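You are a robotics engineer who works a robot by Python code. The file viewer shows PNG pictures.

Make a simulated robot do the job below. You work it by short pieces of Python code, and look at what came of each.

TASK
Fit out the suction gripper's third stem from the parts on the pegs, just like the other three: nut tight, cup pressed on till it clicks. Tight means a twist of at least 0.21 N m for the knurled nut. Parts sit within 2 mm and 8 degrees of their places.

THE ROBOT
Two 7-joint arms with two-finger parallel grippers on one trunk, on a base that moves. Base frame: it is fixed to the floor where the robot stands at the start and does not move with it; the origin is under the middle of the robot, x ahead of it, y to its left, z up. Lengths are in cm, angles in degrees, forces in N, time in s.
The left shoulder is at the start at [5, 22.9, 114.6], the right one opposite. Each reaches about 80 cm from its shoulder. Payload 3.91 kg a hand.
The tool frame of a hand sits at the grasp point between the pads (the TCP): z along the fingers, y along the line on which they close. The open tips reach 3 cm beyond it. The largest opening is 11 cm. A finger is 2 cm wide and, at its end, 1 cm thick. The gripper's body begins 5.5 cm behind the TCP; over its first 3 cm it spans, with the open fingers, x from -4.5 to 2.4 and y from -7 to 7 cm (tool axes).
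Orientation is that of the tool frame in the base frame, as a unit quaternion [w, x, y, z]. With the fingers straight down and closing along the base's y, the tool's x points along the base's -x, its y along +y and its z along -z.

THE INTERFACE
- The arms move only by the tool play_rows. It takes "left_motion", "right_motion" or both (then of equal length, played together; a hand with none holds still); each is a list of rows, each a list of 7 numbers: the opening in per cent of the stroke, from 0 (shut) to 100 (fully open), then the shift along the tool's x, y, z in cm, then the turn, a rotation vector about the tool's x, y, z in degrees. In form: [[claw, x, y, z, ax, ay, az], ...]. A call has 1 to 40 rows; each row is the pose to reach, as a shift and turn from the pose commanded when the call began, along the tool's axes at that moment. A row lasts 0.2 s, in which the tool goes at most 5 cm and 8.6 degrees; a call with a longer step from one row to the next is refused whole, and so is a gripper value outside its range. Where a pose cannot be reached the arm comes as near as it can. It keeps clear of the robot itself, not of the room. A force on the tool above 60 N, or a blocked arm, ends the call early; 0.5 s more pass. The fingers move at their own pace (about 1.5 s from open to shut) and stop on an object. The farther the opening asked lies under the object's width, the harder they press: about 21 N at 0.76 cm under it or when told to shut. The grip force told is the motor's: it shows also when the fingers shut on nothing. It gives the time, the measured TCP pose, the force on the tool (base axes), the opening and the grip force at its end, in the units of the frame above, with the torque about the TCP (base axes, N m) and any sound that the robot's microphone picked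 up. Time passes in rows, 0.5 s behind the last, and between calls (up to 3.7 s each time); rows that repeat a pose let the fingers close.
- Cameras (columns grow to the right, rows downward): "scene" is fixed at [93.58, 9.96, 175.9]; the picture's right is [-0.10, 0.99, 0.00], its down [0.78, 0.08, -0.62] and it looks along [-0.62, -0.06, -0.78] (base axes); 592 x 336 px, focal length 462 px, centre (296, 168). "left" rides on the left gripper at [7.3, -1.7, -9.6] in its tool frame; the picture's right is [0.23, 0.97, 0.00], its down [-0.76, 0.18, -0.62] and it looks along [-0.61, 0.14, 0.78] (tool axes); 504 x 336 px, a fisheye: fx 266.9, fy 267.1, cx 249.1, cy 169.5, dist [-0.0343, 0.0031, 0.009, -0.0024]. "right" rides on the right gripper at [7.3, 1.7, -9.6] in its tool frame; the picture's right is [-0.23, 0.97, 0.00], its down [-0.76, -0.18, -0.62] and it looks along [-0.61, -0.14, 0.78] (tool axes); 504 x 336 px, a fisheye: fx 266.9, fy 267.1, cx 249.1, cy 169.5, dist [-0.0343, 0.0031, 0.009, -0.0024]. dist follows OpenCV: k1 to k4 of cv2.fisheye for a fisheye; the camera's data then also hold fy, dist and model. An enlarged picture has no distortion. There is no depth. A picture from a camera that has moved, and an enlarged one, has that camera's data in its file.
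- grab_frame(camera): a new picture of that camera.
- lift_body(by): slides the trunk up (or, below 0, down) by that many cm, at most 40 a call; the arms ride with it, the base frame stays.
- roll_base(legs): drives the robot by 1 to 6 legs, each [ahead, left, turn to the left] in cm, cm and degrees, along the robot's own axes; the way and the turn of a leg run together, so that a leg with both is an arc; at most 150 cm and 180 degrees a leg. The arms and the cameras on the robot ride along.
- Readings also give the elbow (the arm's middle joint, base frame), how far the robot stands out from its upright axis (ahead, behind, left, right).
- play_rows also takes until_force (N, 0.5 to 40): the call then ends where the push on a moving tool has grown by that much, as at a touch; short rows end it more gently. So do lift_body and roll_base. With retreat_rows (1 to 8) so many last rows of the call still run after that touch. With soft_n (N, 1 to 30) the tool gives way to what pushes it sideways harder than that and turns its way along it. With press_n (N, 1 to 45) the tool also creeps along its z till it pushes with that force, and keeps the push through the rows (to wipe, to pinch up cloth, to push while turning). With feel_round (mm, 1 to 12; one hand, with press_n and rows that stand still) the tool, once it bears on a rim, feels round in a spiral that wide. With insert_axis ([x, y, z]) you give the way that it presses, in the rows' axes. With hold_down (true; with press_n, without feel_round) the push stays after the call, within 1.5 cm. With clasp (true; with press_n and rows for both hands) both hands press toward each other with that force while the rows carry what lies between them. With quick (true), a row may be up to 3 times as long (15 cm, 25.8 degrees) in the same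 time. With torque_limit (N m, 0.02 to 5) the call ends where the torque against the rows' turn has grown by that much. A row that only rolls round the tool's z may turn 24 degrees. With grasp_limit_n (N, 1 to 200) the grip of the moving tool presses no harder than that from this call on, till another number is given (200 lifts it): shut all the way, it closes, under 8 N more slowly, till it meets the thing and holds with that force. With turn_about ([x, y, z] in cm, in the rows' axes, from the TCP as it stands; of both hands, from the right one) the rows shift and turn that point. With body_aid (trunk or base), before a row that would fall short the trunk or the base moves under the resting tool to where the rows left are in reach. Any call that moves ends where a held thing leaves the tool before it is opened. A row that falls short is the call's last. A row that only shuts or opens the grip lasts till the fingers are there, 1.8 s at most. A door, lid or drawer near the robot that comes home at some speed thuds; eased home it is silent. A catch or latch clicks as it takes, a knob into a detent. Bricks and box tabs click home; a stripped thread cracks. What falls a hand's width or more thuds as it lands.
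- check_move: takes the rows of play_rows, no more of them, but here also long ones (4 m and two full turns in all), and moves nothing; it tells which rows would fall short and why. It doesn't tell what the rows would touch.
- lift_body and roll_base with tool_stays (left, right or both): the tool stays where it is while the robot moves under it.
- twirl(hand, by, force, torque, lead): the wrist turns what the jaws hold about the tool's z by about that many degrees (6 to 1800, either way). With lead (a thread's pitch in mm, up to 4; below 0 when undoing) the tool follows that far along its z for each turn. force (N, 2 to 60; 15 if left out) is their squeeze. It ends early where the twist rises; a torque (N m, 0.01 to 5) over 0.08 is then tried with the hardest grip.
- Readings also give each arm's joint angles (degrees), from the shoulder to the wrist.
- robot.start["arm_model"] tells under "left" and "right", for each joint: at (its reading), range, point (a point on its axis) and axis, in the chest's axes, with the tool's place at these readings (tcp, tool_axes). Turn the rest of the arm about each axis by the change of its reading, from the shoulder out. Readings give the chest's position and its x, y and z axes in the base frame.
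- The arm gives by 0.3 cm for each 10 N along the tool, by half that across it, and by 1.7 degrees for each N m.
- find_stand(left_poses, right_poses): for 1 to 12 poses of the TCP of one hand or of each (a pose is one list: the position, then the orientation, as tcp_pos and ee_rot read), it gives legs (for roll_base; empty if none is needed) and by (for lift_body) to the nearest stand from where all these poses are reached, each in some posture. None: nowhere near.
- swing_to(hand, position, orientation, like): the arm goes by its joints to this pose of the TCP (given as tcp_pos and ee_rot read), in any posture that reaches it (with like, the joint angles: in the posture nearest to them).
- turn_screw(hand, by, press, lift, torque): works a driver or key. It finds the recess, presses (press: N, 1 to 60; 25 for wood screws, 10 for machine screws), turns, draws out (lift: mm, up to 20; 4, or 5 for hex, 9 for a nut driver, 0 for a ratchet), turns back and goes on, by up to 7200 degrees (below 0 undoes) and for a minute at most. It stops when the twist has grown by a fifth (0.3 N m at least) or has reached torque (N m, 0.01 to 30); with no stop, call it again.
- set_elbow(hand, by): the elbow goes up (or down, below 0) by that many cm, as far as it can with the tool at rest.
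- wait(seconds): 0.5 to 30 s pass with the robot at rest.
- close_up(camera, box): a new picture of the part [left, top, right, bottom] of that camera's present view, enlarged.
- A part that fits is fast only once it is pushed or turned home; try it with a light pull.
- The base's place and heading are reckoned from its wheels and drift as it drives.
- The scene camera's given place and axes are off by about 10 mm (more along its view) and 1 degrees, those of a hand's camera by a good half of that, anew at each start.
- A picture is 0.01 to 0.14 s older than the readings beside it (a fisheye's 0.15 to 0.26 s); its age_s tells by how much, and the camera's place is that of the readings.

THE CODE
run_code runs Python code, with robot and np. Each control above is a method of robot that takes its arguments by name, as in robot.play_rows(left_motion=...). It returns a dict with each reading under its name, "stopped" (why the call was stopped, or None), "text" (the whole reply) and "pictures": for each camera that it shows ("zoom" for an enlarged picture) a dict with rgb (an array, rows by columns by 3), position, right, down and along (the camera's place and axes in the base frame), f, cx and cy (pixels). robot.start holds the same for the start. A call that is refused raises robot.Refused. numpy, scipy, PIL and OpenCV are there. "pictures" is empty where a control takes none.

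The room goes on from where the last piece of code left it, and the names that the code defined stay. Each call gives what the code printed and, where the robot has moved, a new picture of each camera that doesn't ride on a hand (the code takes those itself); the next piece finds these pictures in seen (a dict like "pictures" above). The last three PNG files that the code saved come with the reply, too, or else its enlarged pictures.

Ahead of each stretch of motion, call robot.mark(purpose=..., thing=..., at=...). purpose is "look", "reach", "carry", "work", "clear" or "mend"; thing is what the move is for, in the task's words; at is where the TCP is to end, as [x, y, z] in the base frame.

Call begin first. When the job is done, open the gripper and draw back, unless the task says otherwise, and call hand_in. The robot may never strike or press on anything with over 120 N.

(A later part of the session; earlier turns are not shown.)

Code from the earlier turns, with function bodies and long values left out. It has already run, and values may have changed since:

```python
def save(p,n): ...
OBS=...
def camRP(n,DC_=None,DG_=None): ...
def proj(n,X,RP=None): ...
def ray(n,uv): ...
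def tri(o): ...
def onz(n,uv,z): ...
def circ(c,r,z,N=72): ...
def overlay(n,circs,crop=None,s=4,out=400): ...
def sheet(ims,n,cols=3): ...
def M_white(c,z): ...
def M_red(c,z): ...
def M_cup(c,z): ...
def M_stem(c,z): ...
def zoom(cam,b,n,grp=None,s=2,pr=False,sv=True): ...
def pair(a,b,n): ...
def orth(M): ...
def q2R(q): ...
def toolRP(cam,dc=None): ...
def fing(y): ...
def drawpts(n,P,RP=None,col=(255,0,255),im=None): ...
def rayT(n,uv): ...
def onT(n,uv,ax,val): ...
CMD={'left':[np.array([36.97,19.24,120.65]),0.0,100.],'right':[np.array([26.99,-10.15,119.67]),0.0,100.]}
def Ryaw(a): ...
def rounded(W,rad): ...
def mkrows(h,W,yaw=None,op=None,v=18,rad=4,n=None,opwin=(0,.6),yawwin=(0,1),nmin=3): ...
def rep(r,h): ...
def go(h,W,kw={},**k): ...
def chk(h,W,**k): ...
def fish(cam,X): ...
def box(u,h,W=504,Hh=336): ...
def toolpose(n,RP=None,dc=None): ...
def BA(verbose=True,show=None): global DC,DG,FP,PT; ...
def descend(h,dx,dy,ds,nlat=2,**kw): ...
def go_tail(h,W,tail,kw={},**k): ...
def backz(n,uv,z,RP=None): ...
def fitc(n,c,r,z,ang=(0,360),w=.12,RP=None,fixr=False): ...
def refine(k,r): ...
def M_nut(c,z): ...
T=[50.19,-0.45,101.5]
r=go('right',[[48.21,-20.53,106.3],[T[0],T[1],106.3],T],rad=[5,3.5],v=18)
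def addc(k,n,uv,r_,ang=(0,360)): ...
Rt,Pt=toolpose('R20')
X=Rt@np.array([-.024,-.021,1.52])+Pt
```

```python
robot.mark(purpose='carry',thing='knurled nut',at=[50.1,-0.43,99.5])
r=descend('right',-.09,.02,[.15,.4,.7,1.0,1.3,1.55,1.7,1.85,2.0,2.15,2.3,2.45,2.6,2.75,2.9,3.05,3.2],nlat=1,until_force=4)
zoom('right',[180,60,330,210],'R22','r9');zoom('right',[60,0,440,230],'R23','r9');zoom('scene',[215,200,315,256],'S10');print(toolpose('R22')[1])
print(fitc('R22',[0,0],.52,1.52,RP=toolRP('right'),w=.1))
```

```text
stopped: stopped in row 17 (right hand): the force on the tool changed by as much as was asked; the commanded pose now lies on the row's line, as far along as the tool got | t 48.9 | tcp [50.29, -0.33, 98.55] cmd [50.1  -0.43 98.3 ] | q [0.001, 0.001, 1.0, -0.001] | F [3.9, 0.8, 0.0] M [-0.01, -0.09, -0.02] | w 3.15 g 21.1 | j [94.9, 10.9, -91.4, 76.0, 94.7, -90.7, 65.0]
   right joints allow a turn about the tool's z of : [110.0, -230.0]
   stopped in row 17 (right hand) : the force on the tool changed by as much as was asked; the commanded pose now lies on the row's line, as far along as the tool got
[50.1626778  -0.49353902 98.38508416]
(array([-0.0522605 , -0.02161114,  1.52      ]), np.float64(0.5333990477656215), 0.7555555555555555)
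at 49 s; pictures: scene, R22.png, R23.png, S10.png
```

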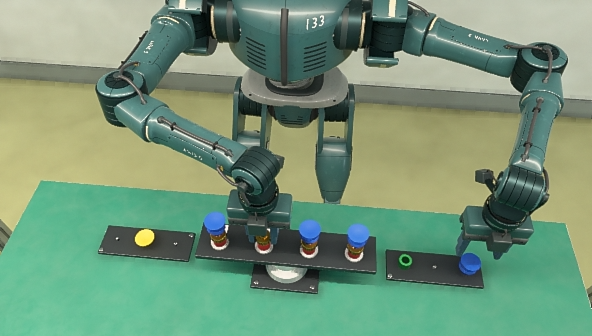

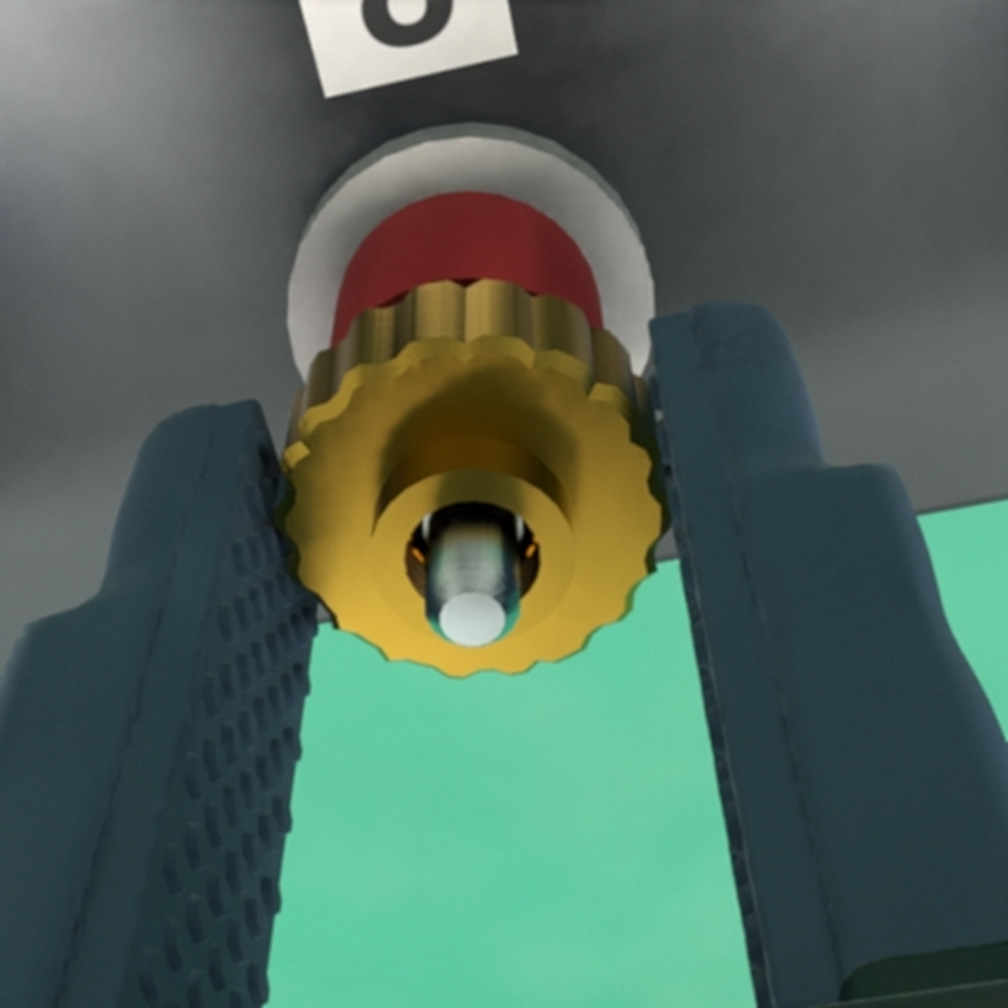

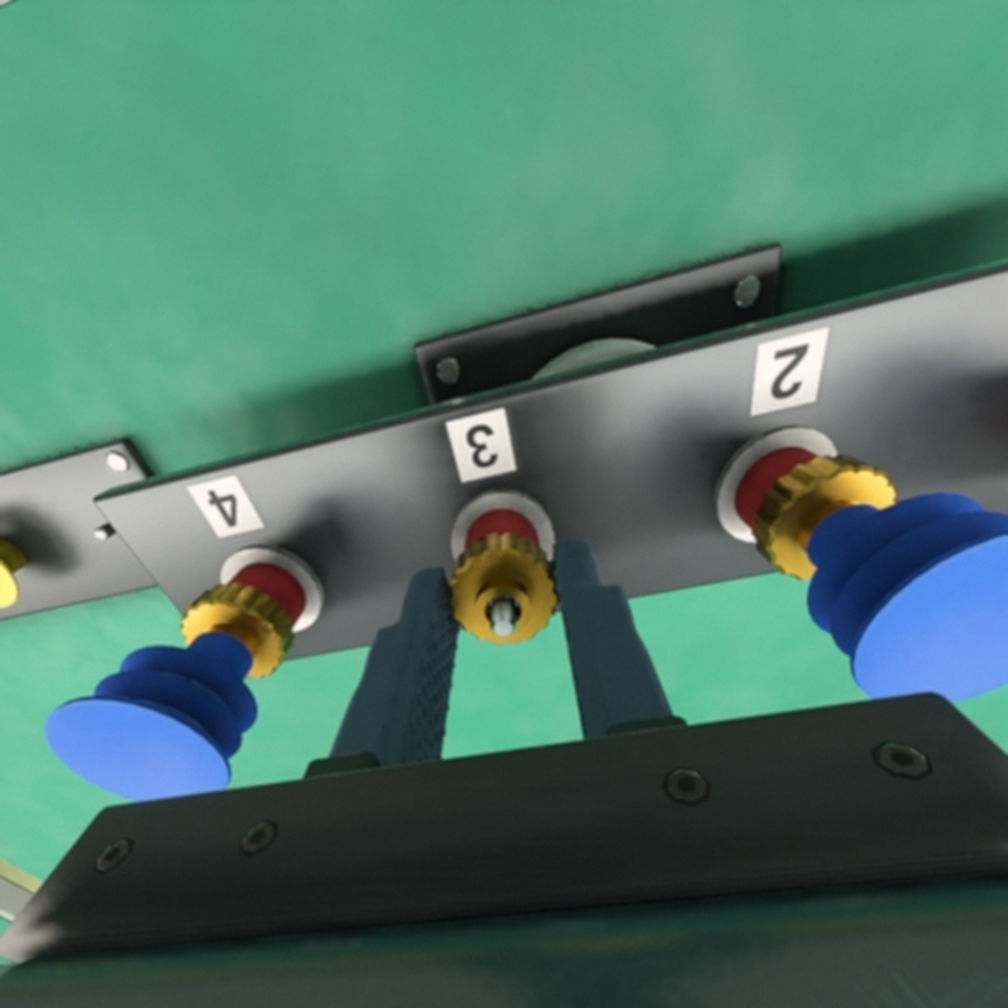

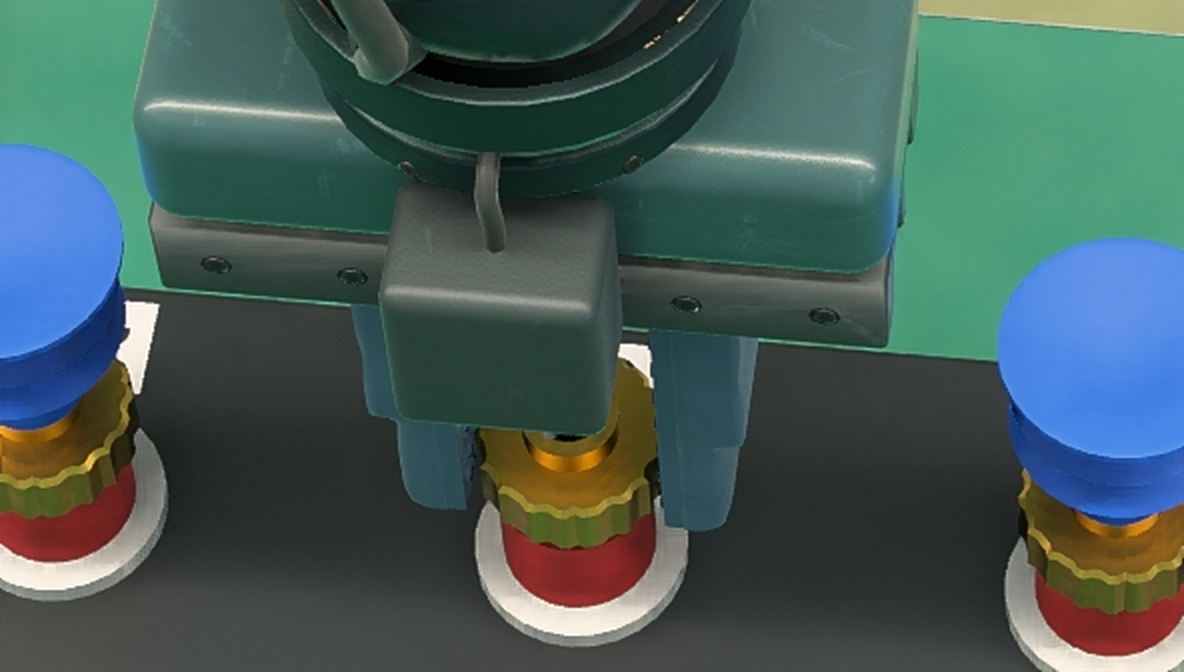

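```python
for k,uv in dict(l3a=(445,422),l3b=(505,407),l4a=(187,487),l4b=(235,475),l4c=(264,528),l4d=(219,539),sC=(117,461)).items(): OBS[k]['R23']=uv
for k,uv in dict(tip=(472,618),l3c=(518,54),l3d=(326,98)).items():OBS[k]['R22']=uv
c,rr,q=fitc('R22',PT['tip'],1.8,92.71,(90,270),w=.2);OBS['fl']['R22']=tuple(proj('R22',c))
BA(verbose=False)
Rt,Pt=toolpose('R22');print(Pt,Rt.round(4),PT['tip']-Pt)
X=Rt@np.array([-.052,-.021,1.52])+Pt;print(X)
M=M_nut(PT['tip'],X[2]-1.7)+M_red(PT['fl'],92.71)[:2]
sheet([overlay(n,M,out=660) for n in ['R22','S10']],'o1.png',2)
```

```text
[50.31020562 -0.48415489 98.4016367 ] [[-1.     -0.0013  0.0017]
 [-0.0014  1.      0.0008]
 [-0.0017  0.0009 -1.    ]] [-0.03666138  0.00122427 -0.58423788]
[50.36480326 -0.50380284 96.88173384]
at 49 s; pictures: o1.png
```

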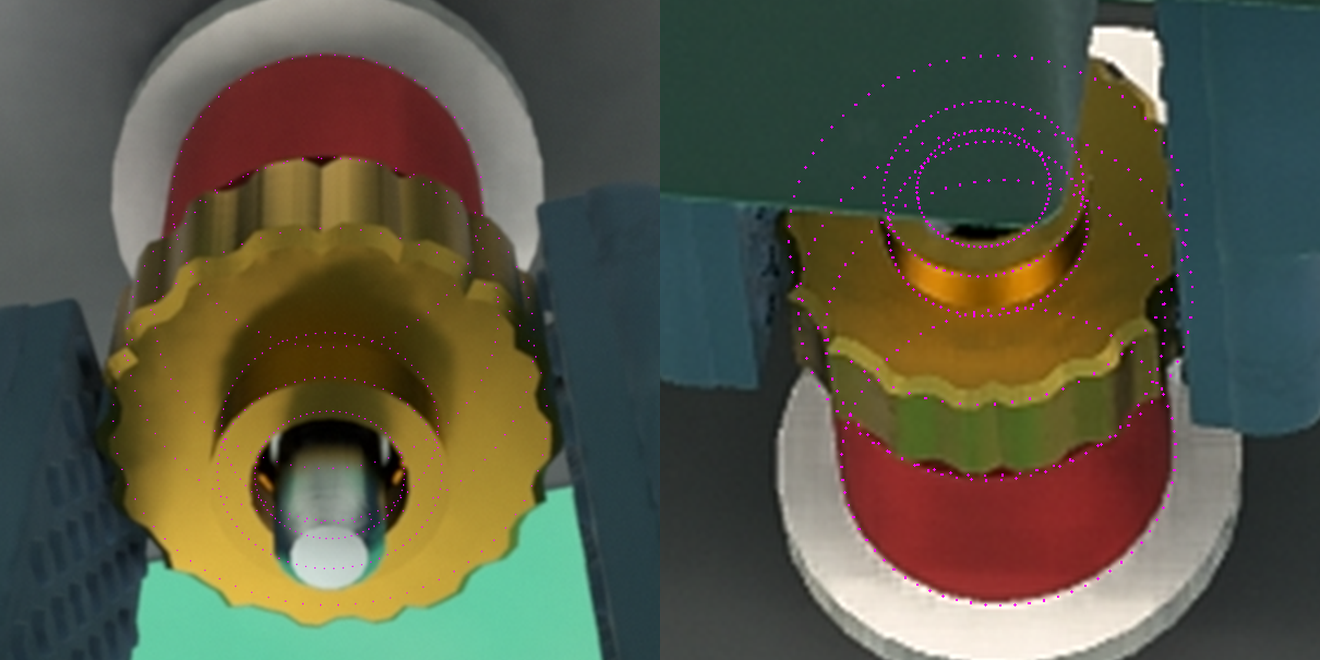

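```python
robot.mark(purpose='work',thing='knurled nut',at=[50.2,-0.43,97.95])
r=robot.twirl(hand='right',by=1500,force=15,torque=0.3,lead=1.5);rep(r,'right');print(r['text'])
zoom('right',[180,60,330,210],'R24','r10');zoom('right',[60,0,440,230],'R25','r10');zoom('scene',[215,200,315,256],'S11');print(toolpose('R24')[1])
```

```text
stopped: the twist at the wrist rose to the torque asked for | t 114.7 | tcp [50.2, -0.3, 97.81] cmd [50.1  -0.43 98.3 ] | q [-0.003, 0.736, -0.677, -0.006] | F [-0.2, 0.8, 0.3] M [-0.02, 0.02, -0.02] | w 4.85 g 0.1 | j [76.7, 7.7, -65.5, 76.2, 71.5, -107.4, -31.9]
   left_mean force : [0.04, 0.04, -0.23]
   right_mean force : [-0.16, -0.04, 0.11]
   fingers rolled : 1464.0
   strokes : 12
clock: 114.7
left_tcp_pos: [48.15, 41.62, 96.44]
left_ee_rot: [0.002, 0.0, 1.0, 0.002]
left_ft_force: [0.7, 0.1, 0.0]
left_mean force: [0.04, 0.04, -0.23]
left_moment: [0.01, -0.02, 0.0]
left_gripper_width: 6.11
left_grip_force: 0.1
left_joint angles: [100.0, 65.8, -101.7, 87.1, 94.0, -87.5, 20.8]
left_elbow: [19.21, 50.37, 116.72]
right_tcp_pos: [50.2, -0.3, 97.81]
right_ee_rot: [-0.003, 0.736, -0.677, -0.006]
right_ft_force: [-0.2, 0.8, 0.3]
right_mean force: [-0.16, -0.04, 0.11]
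right_moment: [-0.02, 0.02, -0.02]
right_gripper_width: 4.85
right_grip_force: 0.1
right_joint angles: [76.7, 7.7, -65.5, 76.2, 71.5, -107.4, -31.9]
right_elbow: [35.25, -25.11, 107.93]
trunk travel left (down, up): [-36.4, 13.9]
robot x, y, heading: [-0.22, 0.35, 0.2]
stands out: [56.0, 29.5, 56.4, 32.2]
chest position: [-0.11, -0.06, 114.34]
chest axes: [[1.0, 0.0, 0.0], [0.0, 1.0, 0.0], [0.0, 0.0, 1.0]]
fingers rolled: 1464.0
strokes: 12
stopped: the twist at the wrist rose to the torque asked for
[50.16896052 -0.37600909 97.69017982]
at 115 s; pictures: scene, R24.png, R25.png, S11.png
```

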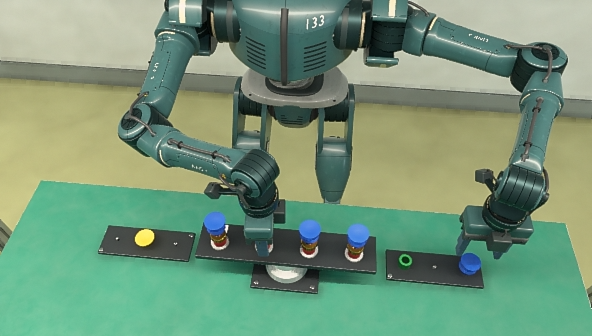

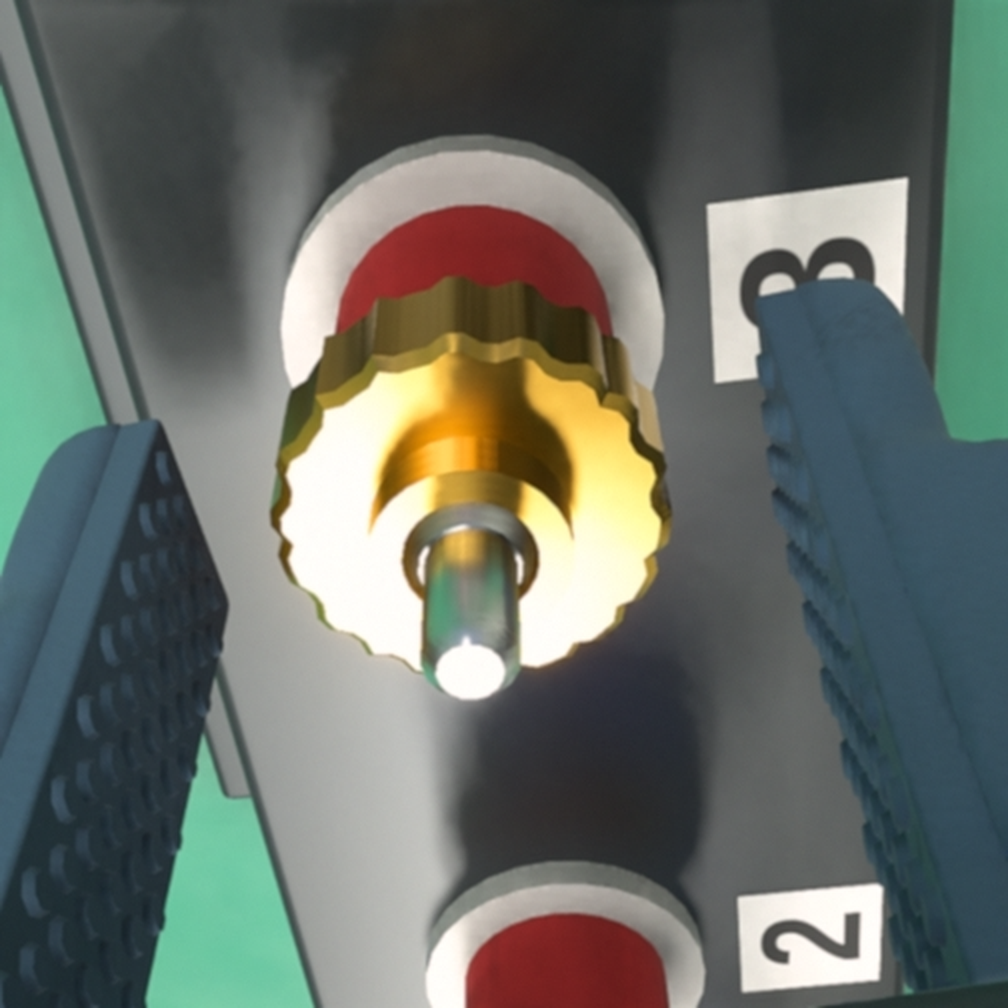

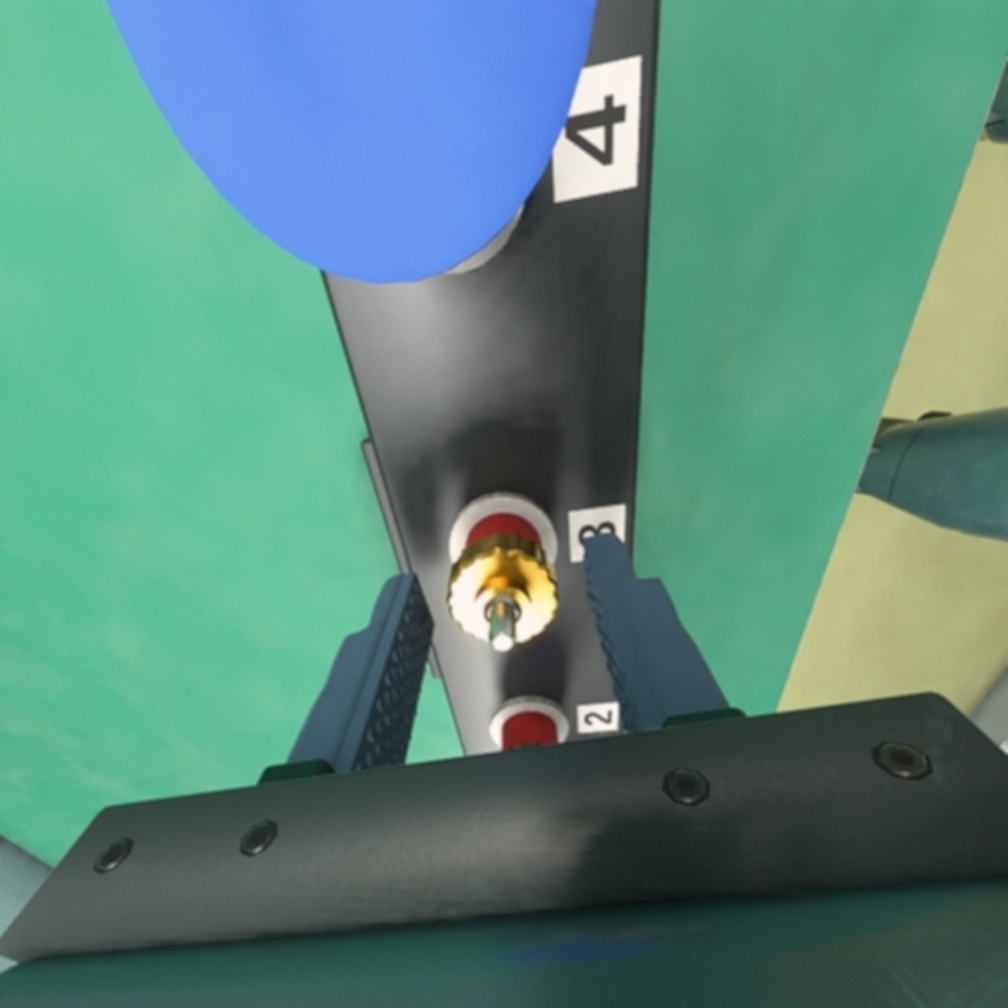

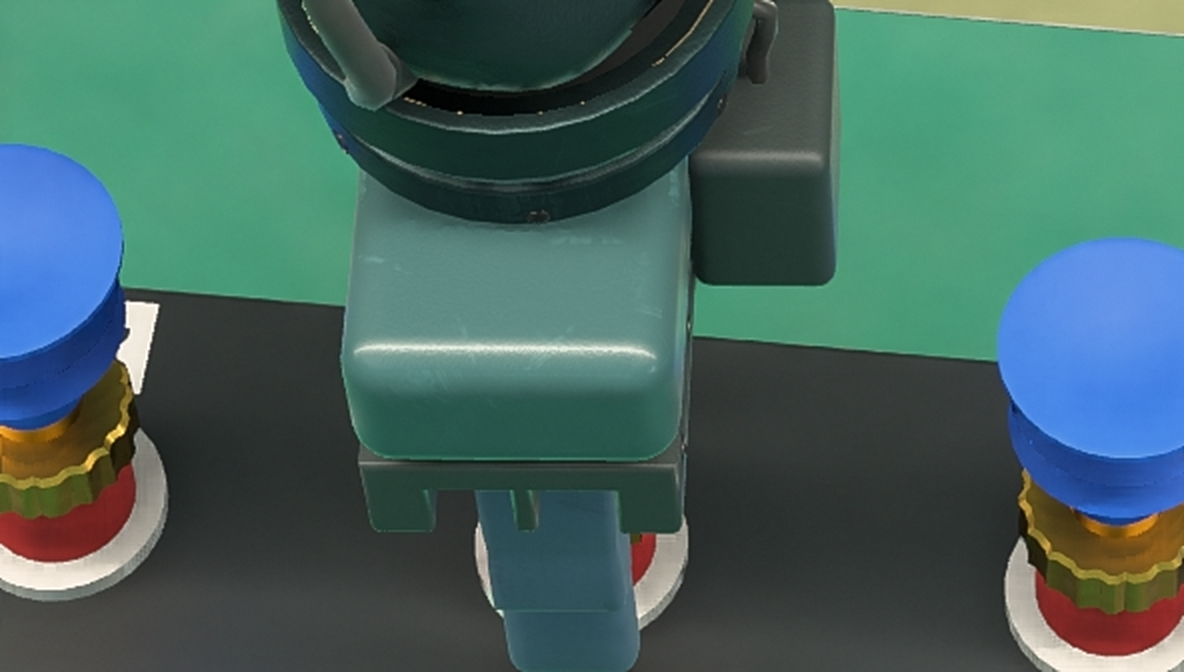

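```python
for k,uv in dict(tip=(470,671),l3d=(706,204),l3a=(909,177),l3c=(715,384)).items():OBS[k]['R24']=uv
for k,uv in dict(l4a=(642,55),l4b=(637,187),l4c=(555,203)).items():OBS[k]['R25']=uv
BA(verbose=False)
c,rr,q=fitc('R24',PT['tip'],1.8,92.71,(-180,0),w=.2);OBS['fl']['R24']=tuple(proj('R24',c));print(c,rr,q)
Rt,Pt=toolpose('R24');print(Pt,Rt.round(4),PT['tip'],PT['fl'])
for z in [96.3,96.4,96.5]: print(fitc('R24',PT['tip'],.53,z,(-200,20),w=.08))
for z in [96.85,96.95,97.05]: print(fitc('R22',PT['tip'],.53,z,(70,290),w=.08))
M=M_nut(PT['tip'],94.71)+M_red(PT['fl'],92.71)[:2]
sheet([overlay(n,M,out=800) for n in ['R24']]+[overlay('R23',M_nut(PT['cup2'],94.71)+M_red(PT['cup2'],92.71)[:2],out=800)],'o1.png',2)
```

```text
[50.24293865 -0.50043171 92.71      ] 1.8068712008856906 0.9444444444444444
[50.25174986 -0.37759402 97.66786607] [[ 0.082  -0.9966 -0.0014]
 [-0.9965 -0.0821  0.0137]
 [-0.0138  0.0003 -0.9998]] [50.25832497 -0.48319781 97.82462341] [50.24838879 -0.51367517 92.71885416]
(array([50.26722769, -0.40322705, 96.3       ]), np.float64(0.5329384364429776), 0.9888888888888889)
(array([50.25808417, -0.46833182, 96.4       ]), np.float64(0.528007712471022), 0.9888888888888889)
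(array([50.24910075, -0.53315678, 96.5       ]), np.float64(0.5230650292232029), 0.9888888888888889)
(array([50.37362572, -0.51017605, 96.85      ]), np.float64(0.5343709343273334), 0.8777777777777778)
(array([50.31126499, -0.49618226, 96.95      ]), np.float64(0.5294510403619704), 0.8777777777777778)
(array([50.24910757, -0.48206356, 97.05      ]), np.float64(0.5246758226674173), 0.8777777777777778)
at 115 s; pictures: o1.png
```

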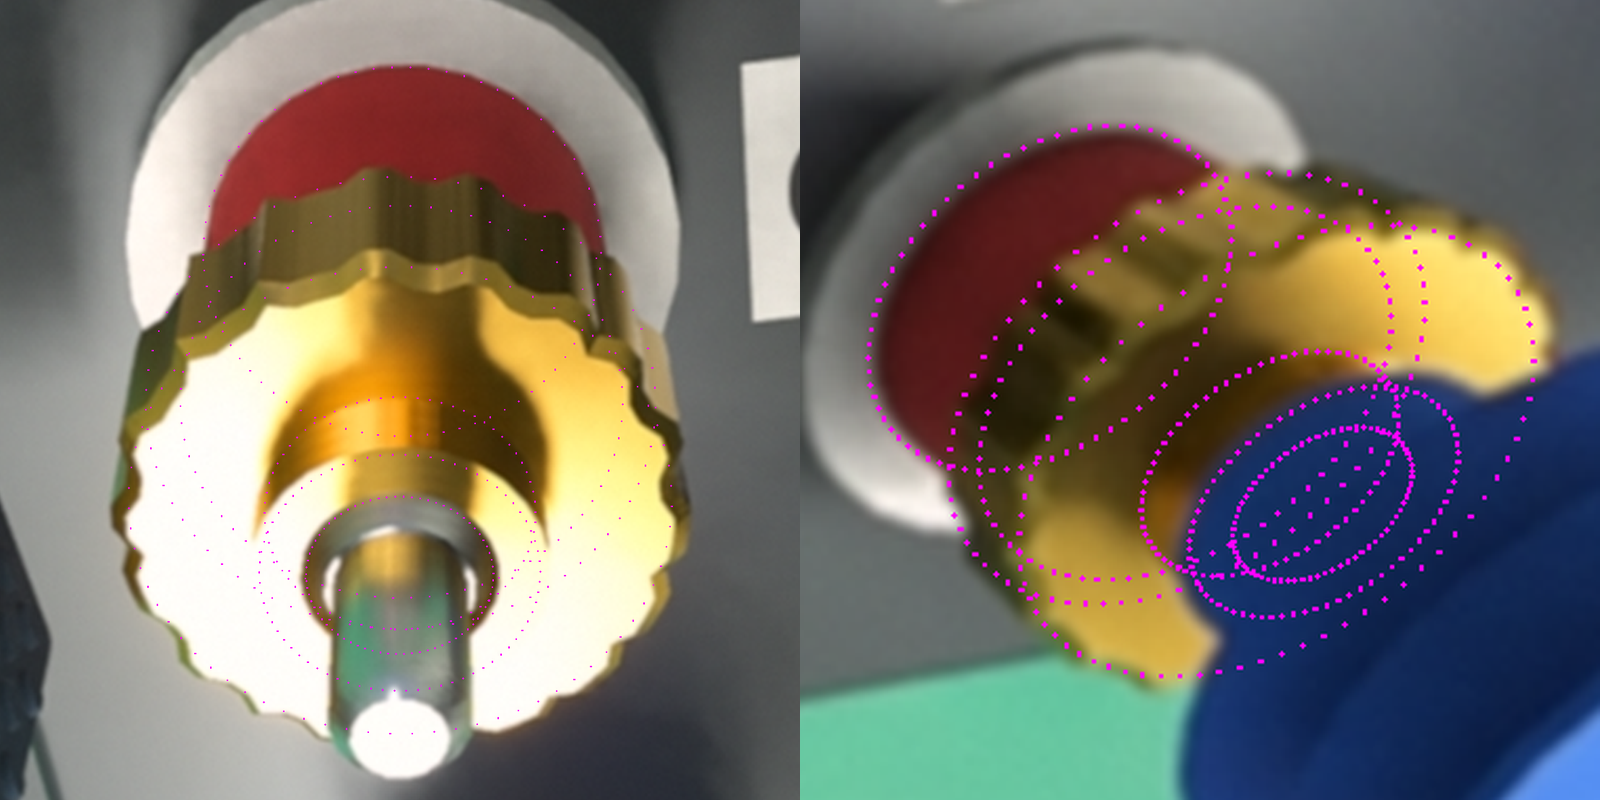

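```python
CMD['right']=[np.array([50.2,-0.4,97.75]),94.8,44.]
T=[40,-25,108]
W=[[50.2,-0.4,108],T]
chk('right',W,yaw=25,yawwin=(.15,1),rad=5,n=17)
robot.mark(purpose='clear',thing='knurled nut',at=T)
r=go('right',W,yaw=25,yawwin=(.15,1),rad=5,n=17)
u=fish('right',[50.27,-.5,97]);print(u)
zoom('right',box(u-[15,0],55),'R26','r11');zoom('scene',[240,215,340,271],'S12');
zoom('left',[170,40,320,190],'L14','l7');zoom('left',[60,0,370,200],'L15','l7',sv=False)
print(fitc('L14',[0,0],2,6.68,RP=toolRP('left'),w=.25),fitc('L12',[0,0],2,6.68,RP=toolRP('left'),w=.25))
Rt,Pt=toolpose('L12');print(Pt,PT['blue']-Pt)
```

```text
17 every row is in reach
stopped: None | t 118.5 | tcp [39.91, -24.97, 107.84] cmd [ 40. -25. 108.] | q [0.002, -0.215, 0.977, 0.008] | F [-0.1, 0.0, -0.1] M [-0.02, -0.02, 0.02] | w 4.85 g 0.0 | j [104.3, 58.6, -83.8, 112.8, 104.9, -103.1, 31.5]
   right joints allow a turn about the tool's z of : [140.0, -200.0]
[416.12404823 204.23980567]
(array([-0.08784177, -0.1035786 ,  6.68      ]), np.float64(2.019028908025157), 0.9444444444444444) (array([-0.08586664, -0.110351  ,  6.68      ]), np.float64(1.9961234785817419), 0.9444444444444444)
[48.20944653 41.61866129 96.43402176] [ 0.08841572 -0.08560418 -6.64953819]
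at 119 s; pictures: scene, R26.png, S12.png, L14.png
```

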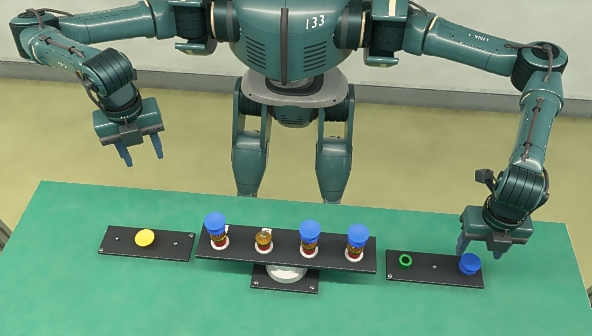

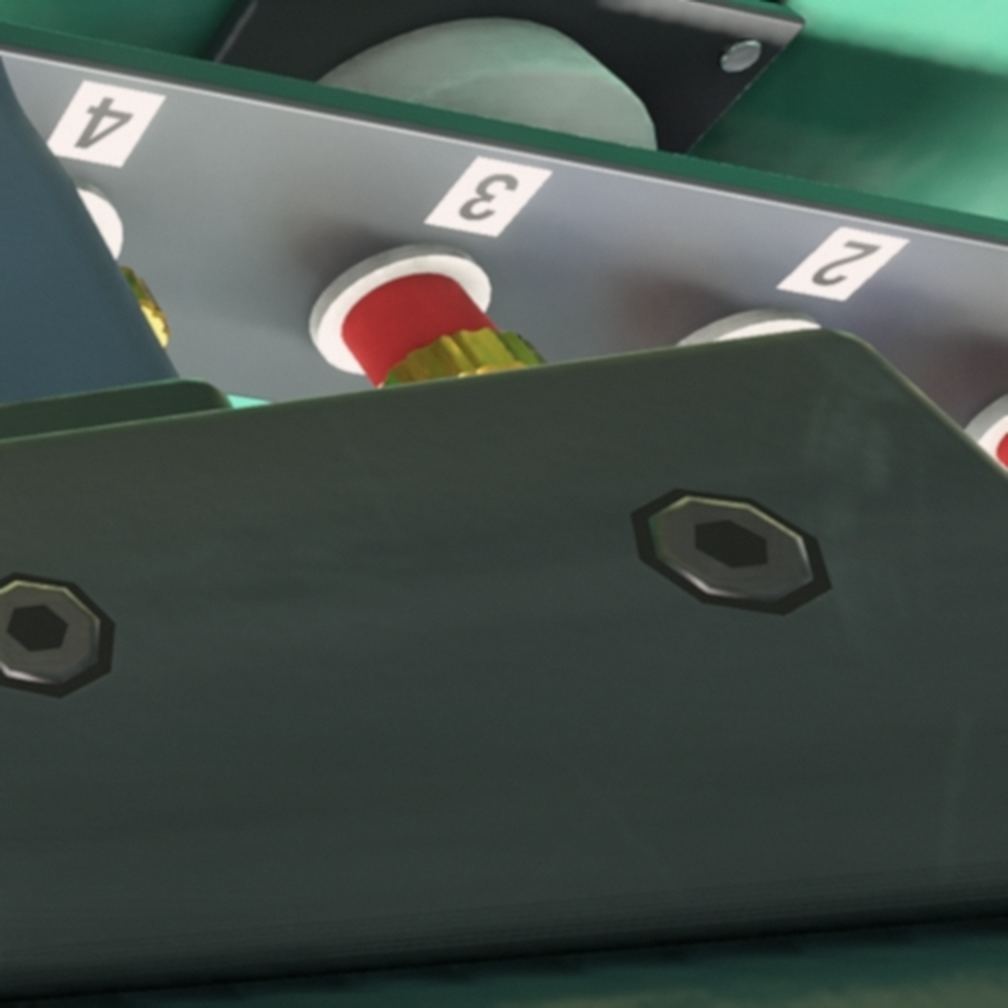

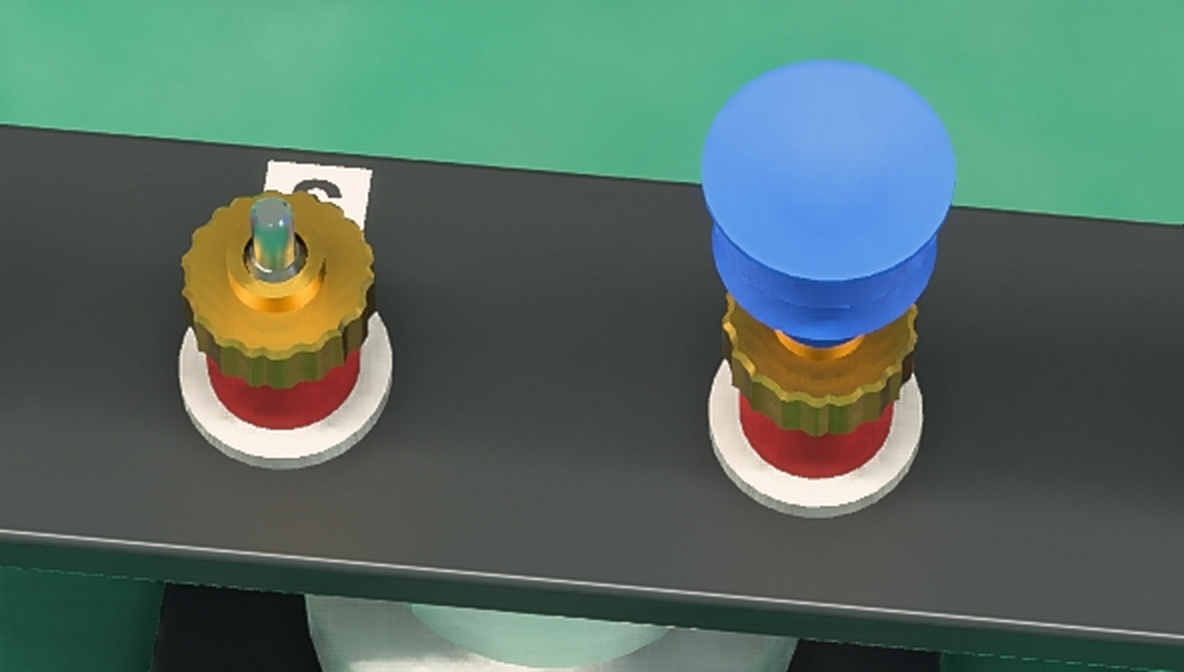

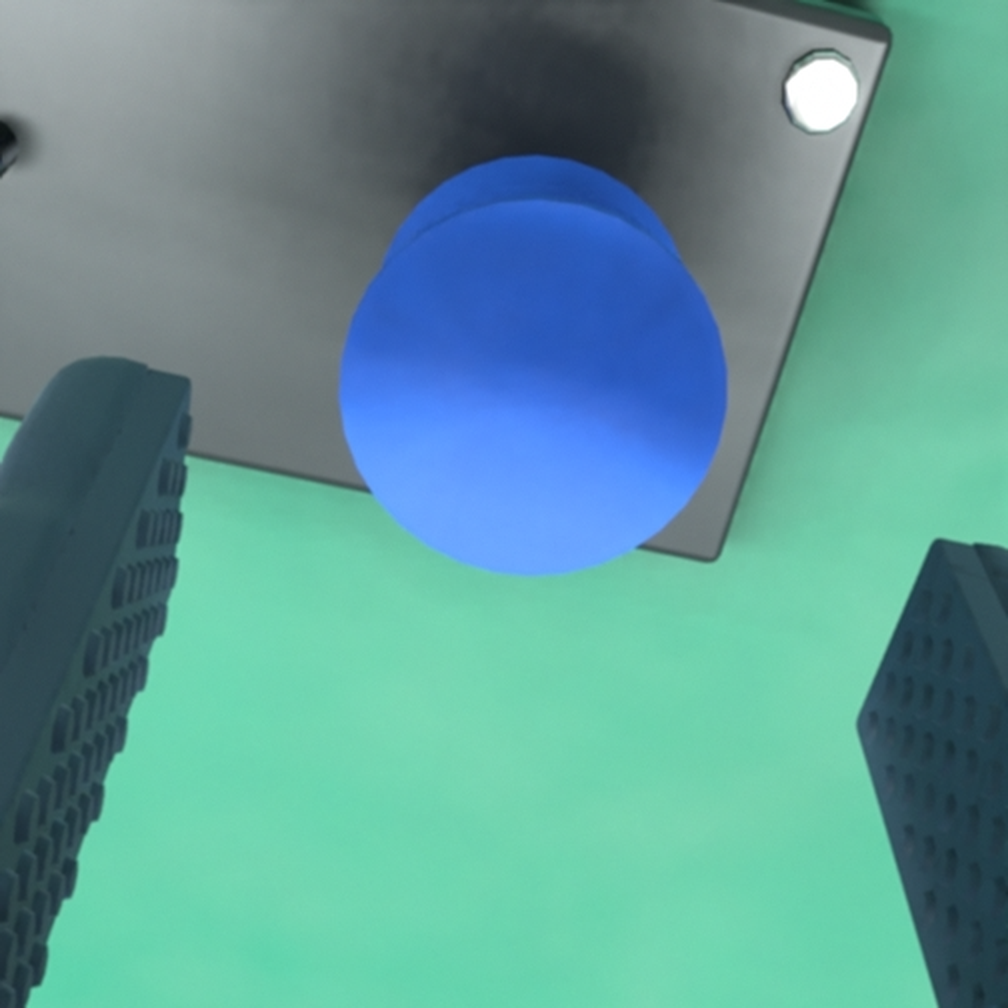

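```python
CMD['left'][0]=np.array([48.3,41.6,96.32])
T=[48.32,41.48,90.42]
robot.mark(purpose='reach',thing='blue suction cup',at=T)
rows,end=mkrows('left',[T],v=8)
rows.append([0.]+rows[-1][1:]);end[2]=0.
r=robot.play_rows(left_motion=rows);CMD['left']=end;rep(r,'left')
zoom('left',[170,70,330,230],'L16','l8');zoom('scene',[430,235,510,280],'S13');print(toolpose('L16')[1])
print(fitc('L16',[0,0],2,.6,RP=toolRP('left'),w=.25))
```

```text
stopped: None | t 120.9 | tcp [48.19, 41.51, 90.45] cmd [48.32 41.48 90.42] | q [0.001, 0.0, 1.0, 0.002] | F [0.0, 0.6, -0.9] M [0.03, 0.0, 0.01] | w 3.92 g 20.5 | j [93.3, 65.0, -103.6, 86.5, 91.8, -79.4, 21.1]
   left joints allow a turn about the tool's z of : [190.0, -150.0]
[48.26985679 41.52648331 90.5154868 ]
(array([-0.11969468,  0.03232196,  0.6       ]), np.float64(2.025798246940235), 0.7)
at 121 s; pictures: scene, L16.png, S13.png
```

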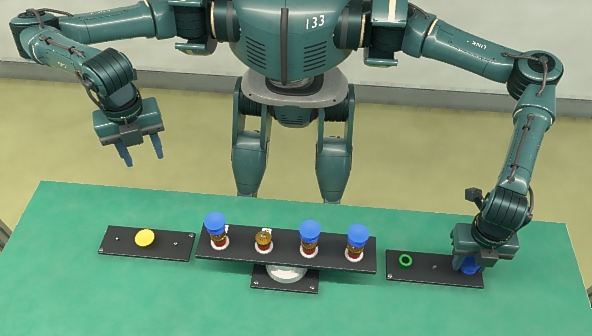

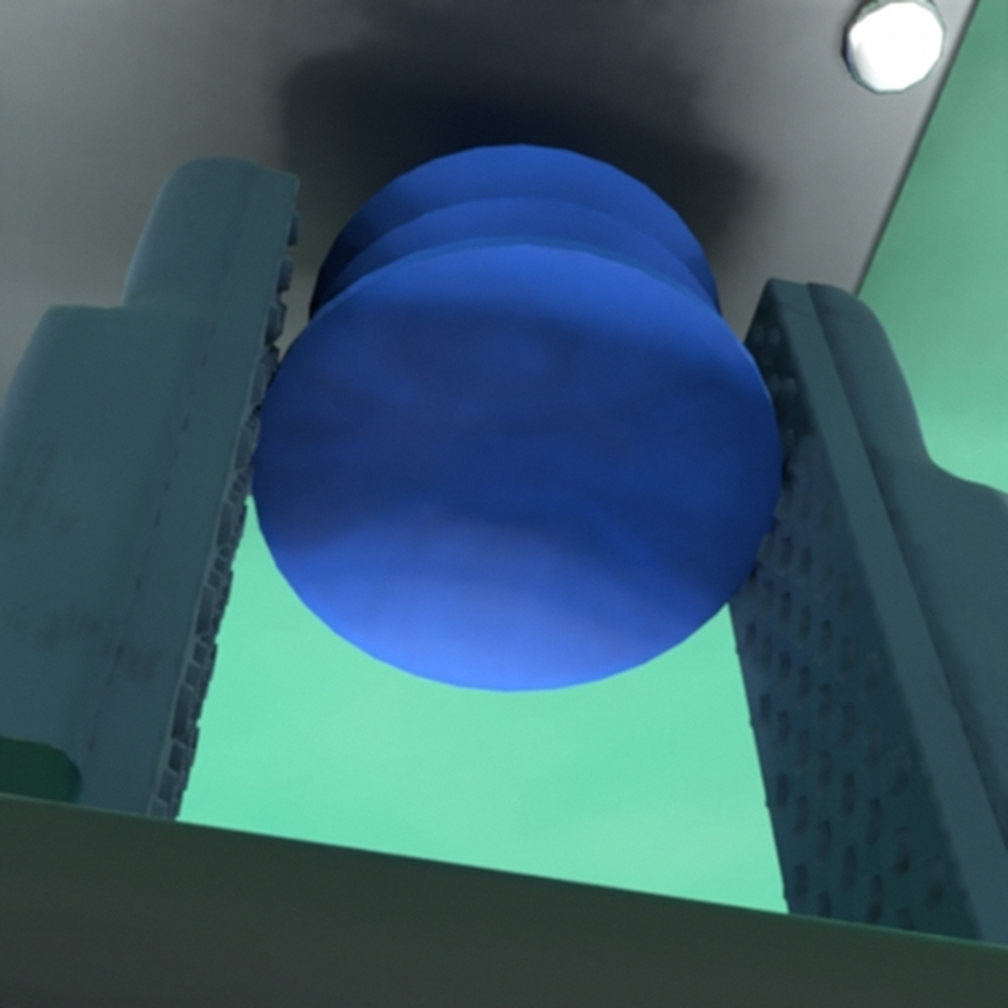

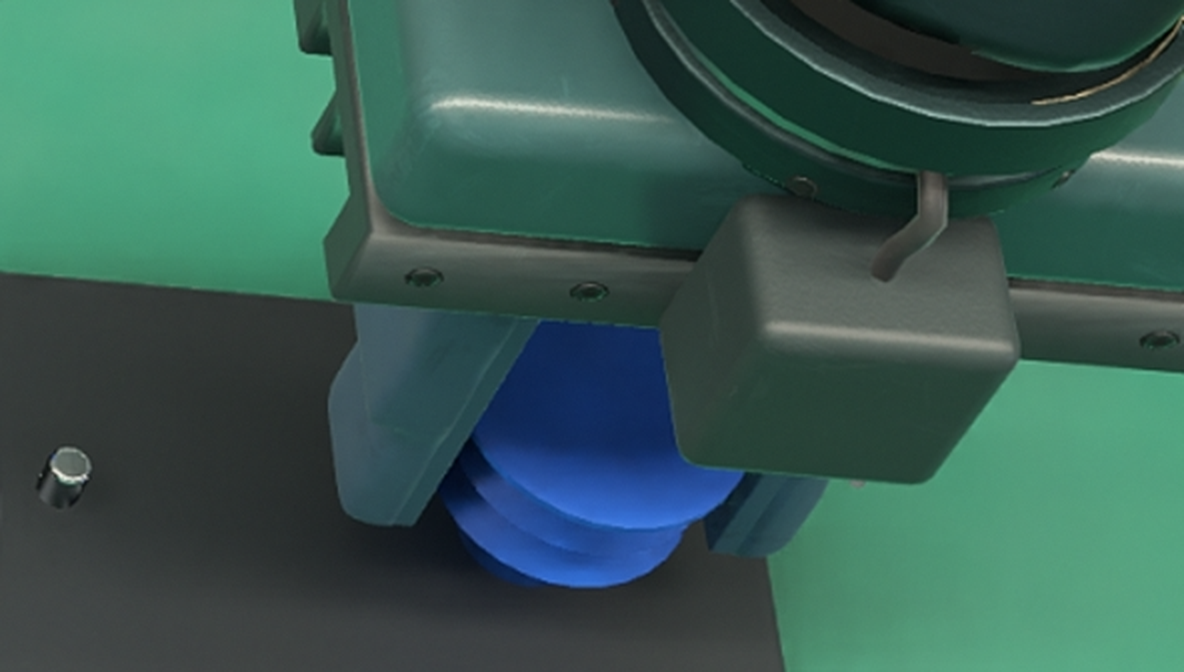

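```python
T=[50.13,-0.48,103.0]
robot.mark(purpose='carry',thing='blue suction cup',at=T)
W=[[48.32,41.48,108.2],[T[0],T[1],108.2],T]
chk('left',W,rad=[11,3.5])
r=go('left',W,rad=[11,3.5],v=18)
zoom('left',[170,70,330,230],'L17','l9');zoom('left',[60,0,440,230],'L18','l9');zoom('scene',[215,200,315,256],'S14');print(toolpose('L17')[1])
print(fitc('L17',[0,0],2,.6,RP=toolRP('left'),w=.25))
```

```text
20 every row is in reach
stopped: None | t 125.3 | tcp [49.92, -0.43, 103.06] cmd [ 50.13  -0.48 103.  ] | q [0.002, 0.0, 1.0, 0.002] | F [-0.3, -0.2, -0.4] M [0.0, -0.04, -0.02] | w 3.92 g 21.0 | j [103.4, 8.8, -95.7, 73.6, 103.5, -90.4, 64.3]
   left joints allow a turn about the tool's z of : [230.0, -110.0]
[ 50.08236668  -0.42652186 103.06029186]
(array([-0.12354101,  0.02976498,  0.6       ]), np.float64(2.026201325898132), 0.6777777777777778)
at 125 s; pictures: scene, L17.png, L18.png, S14.png
```

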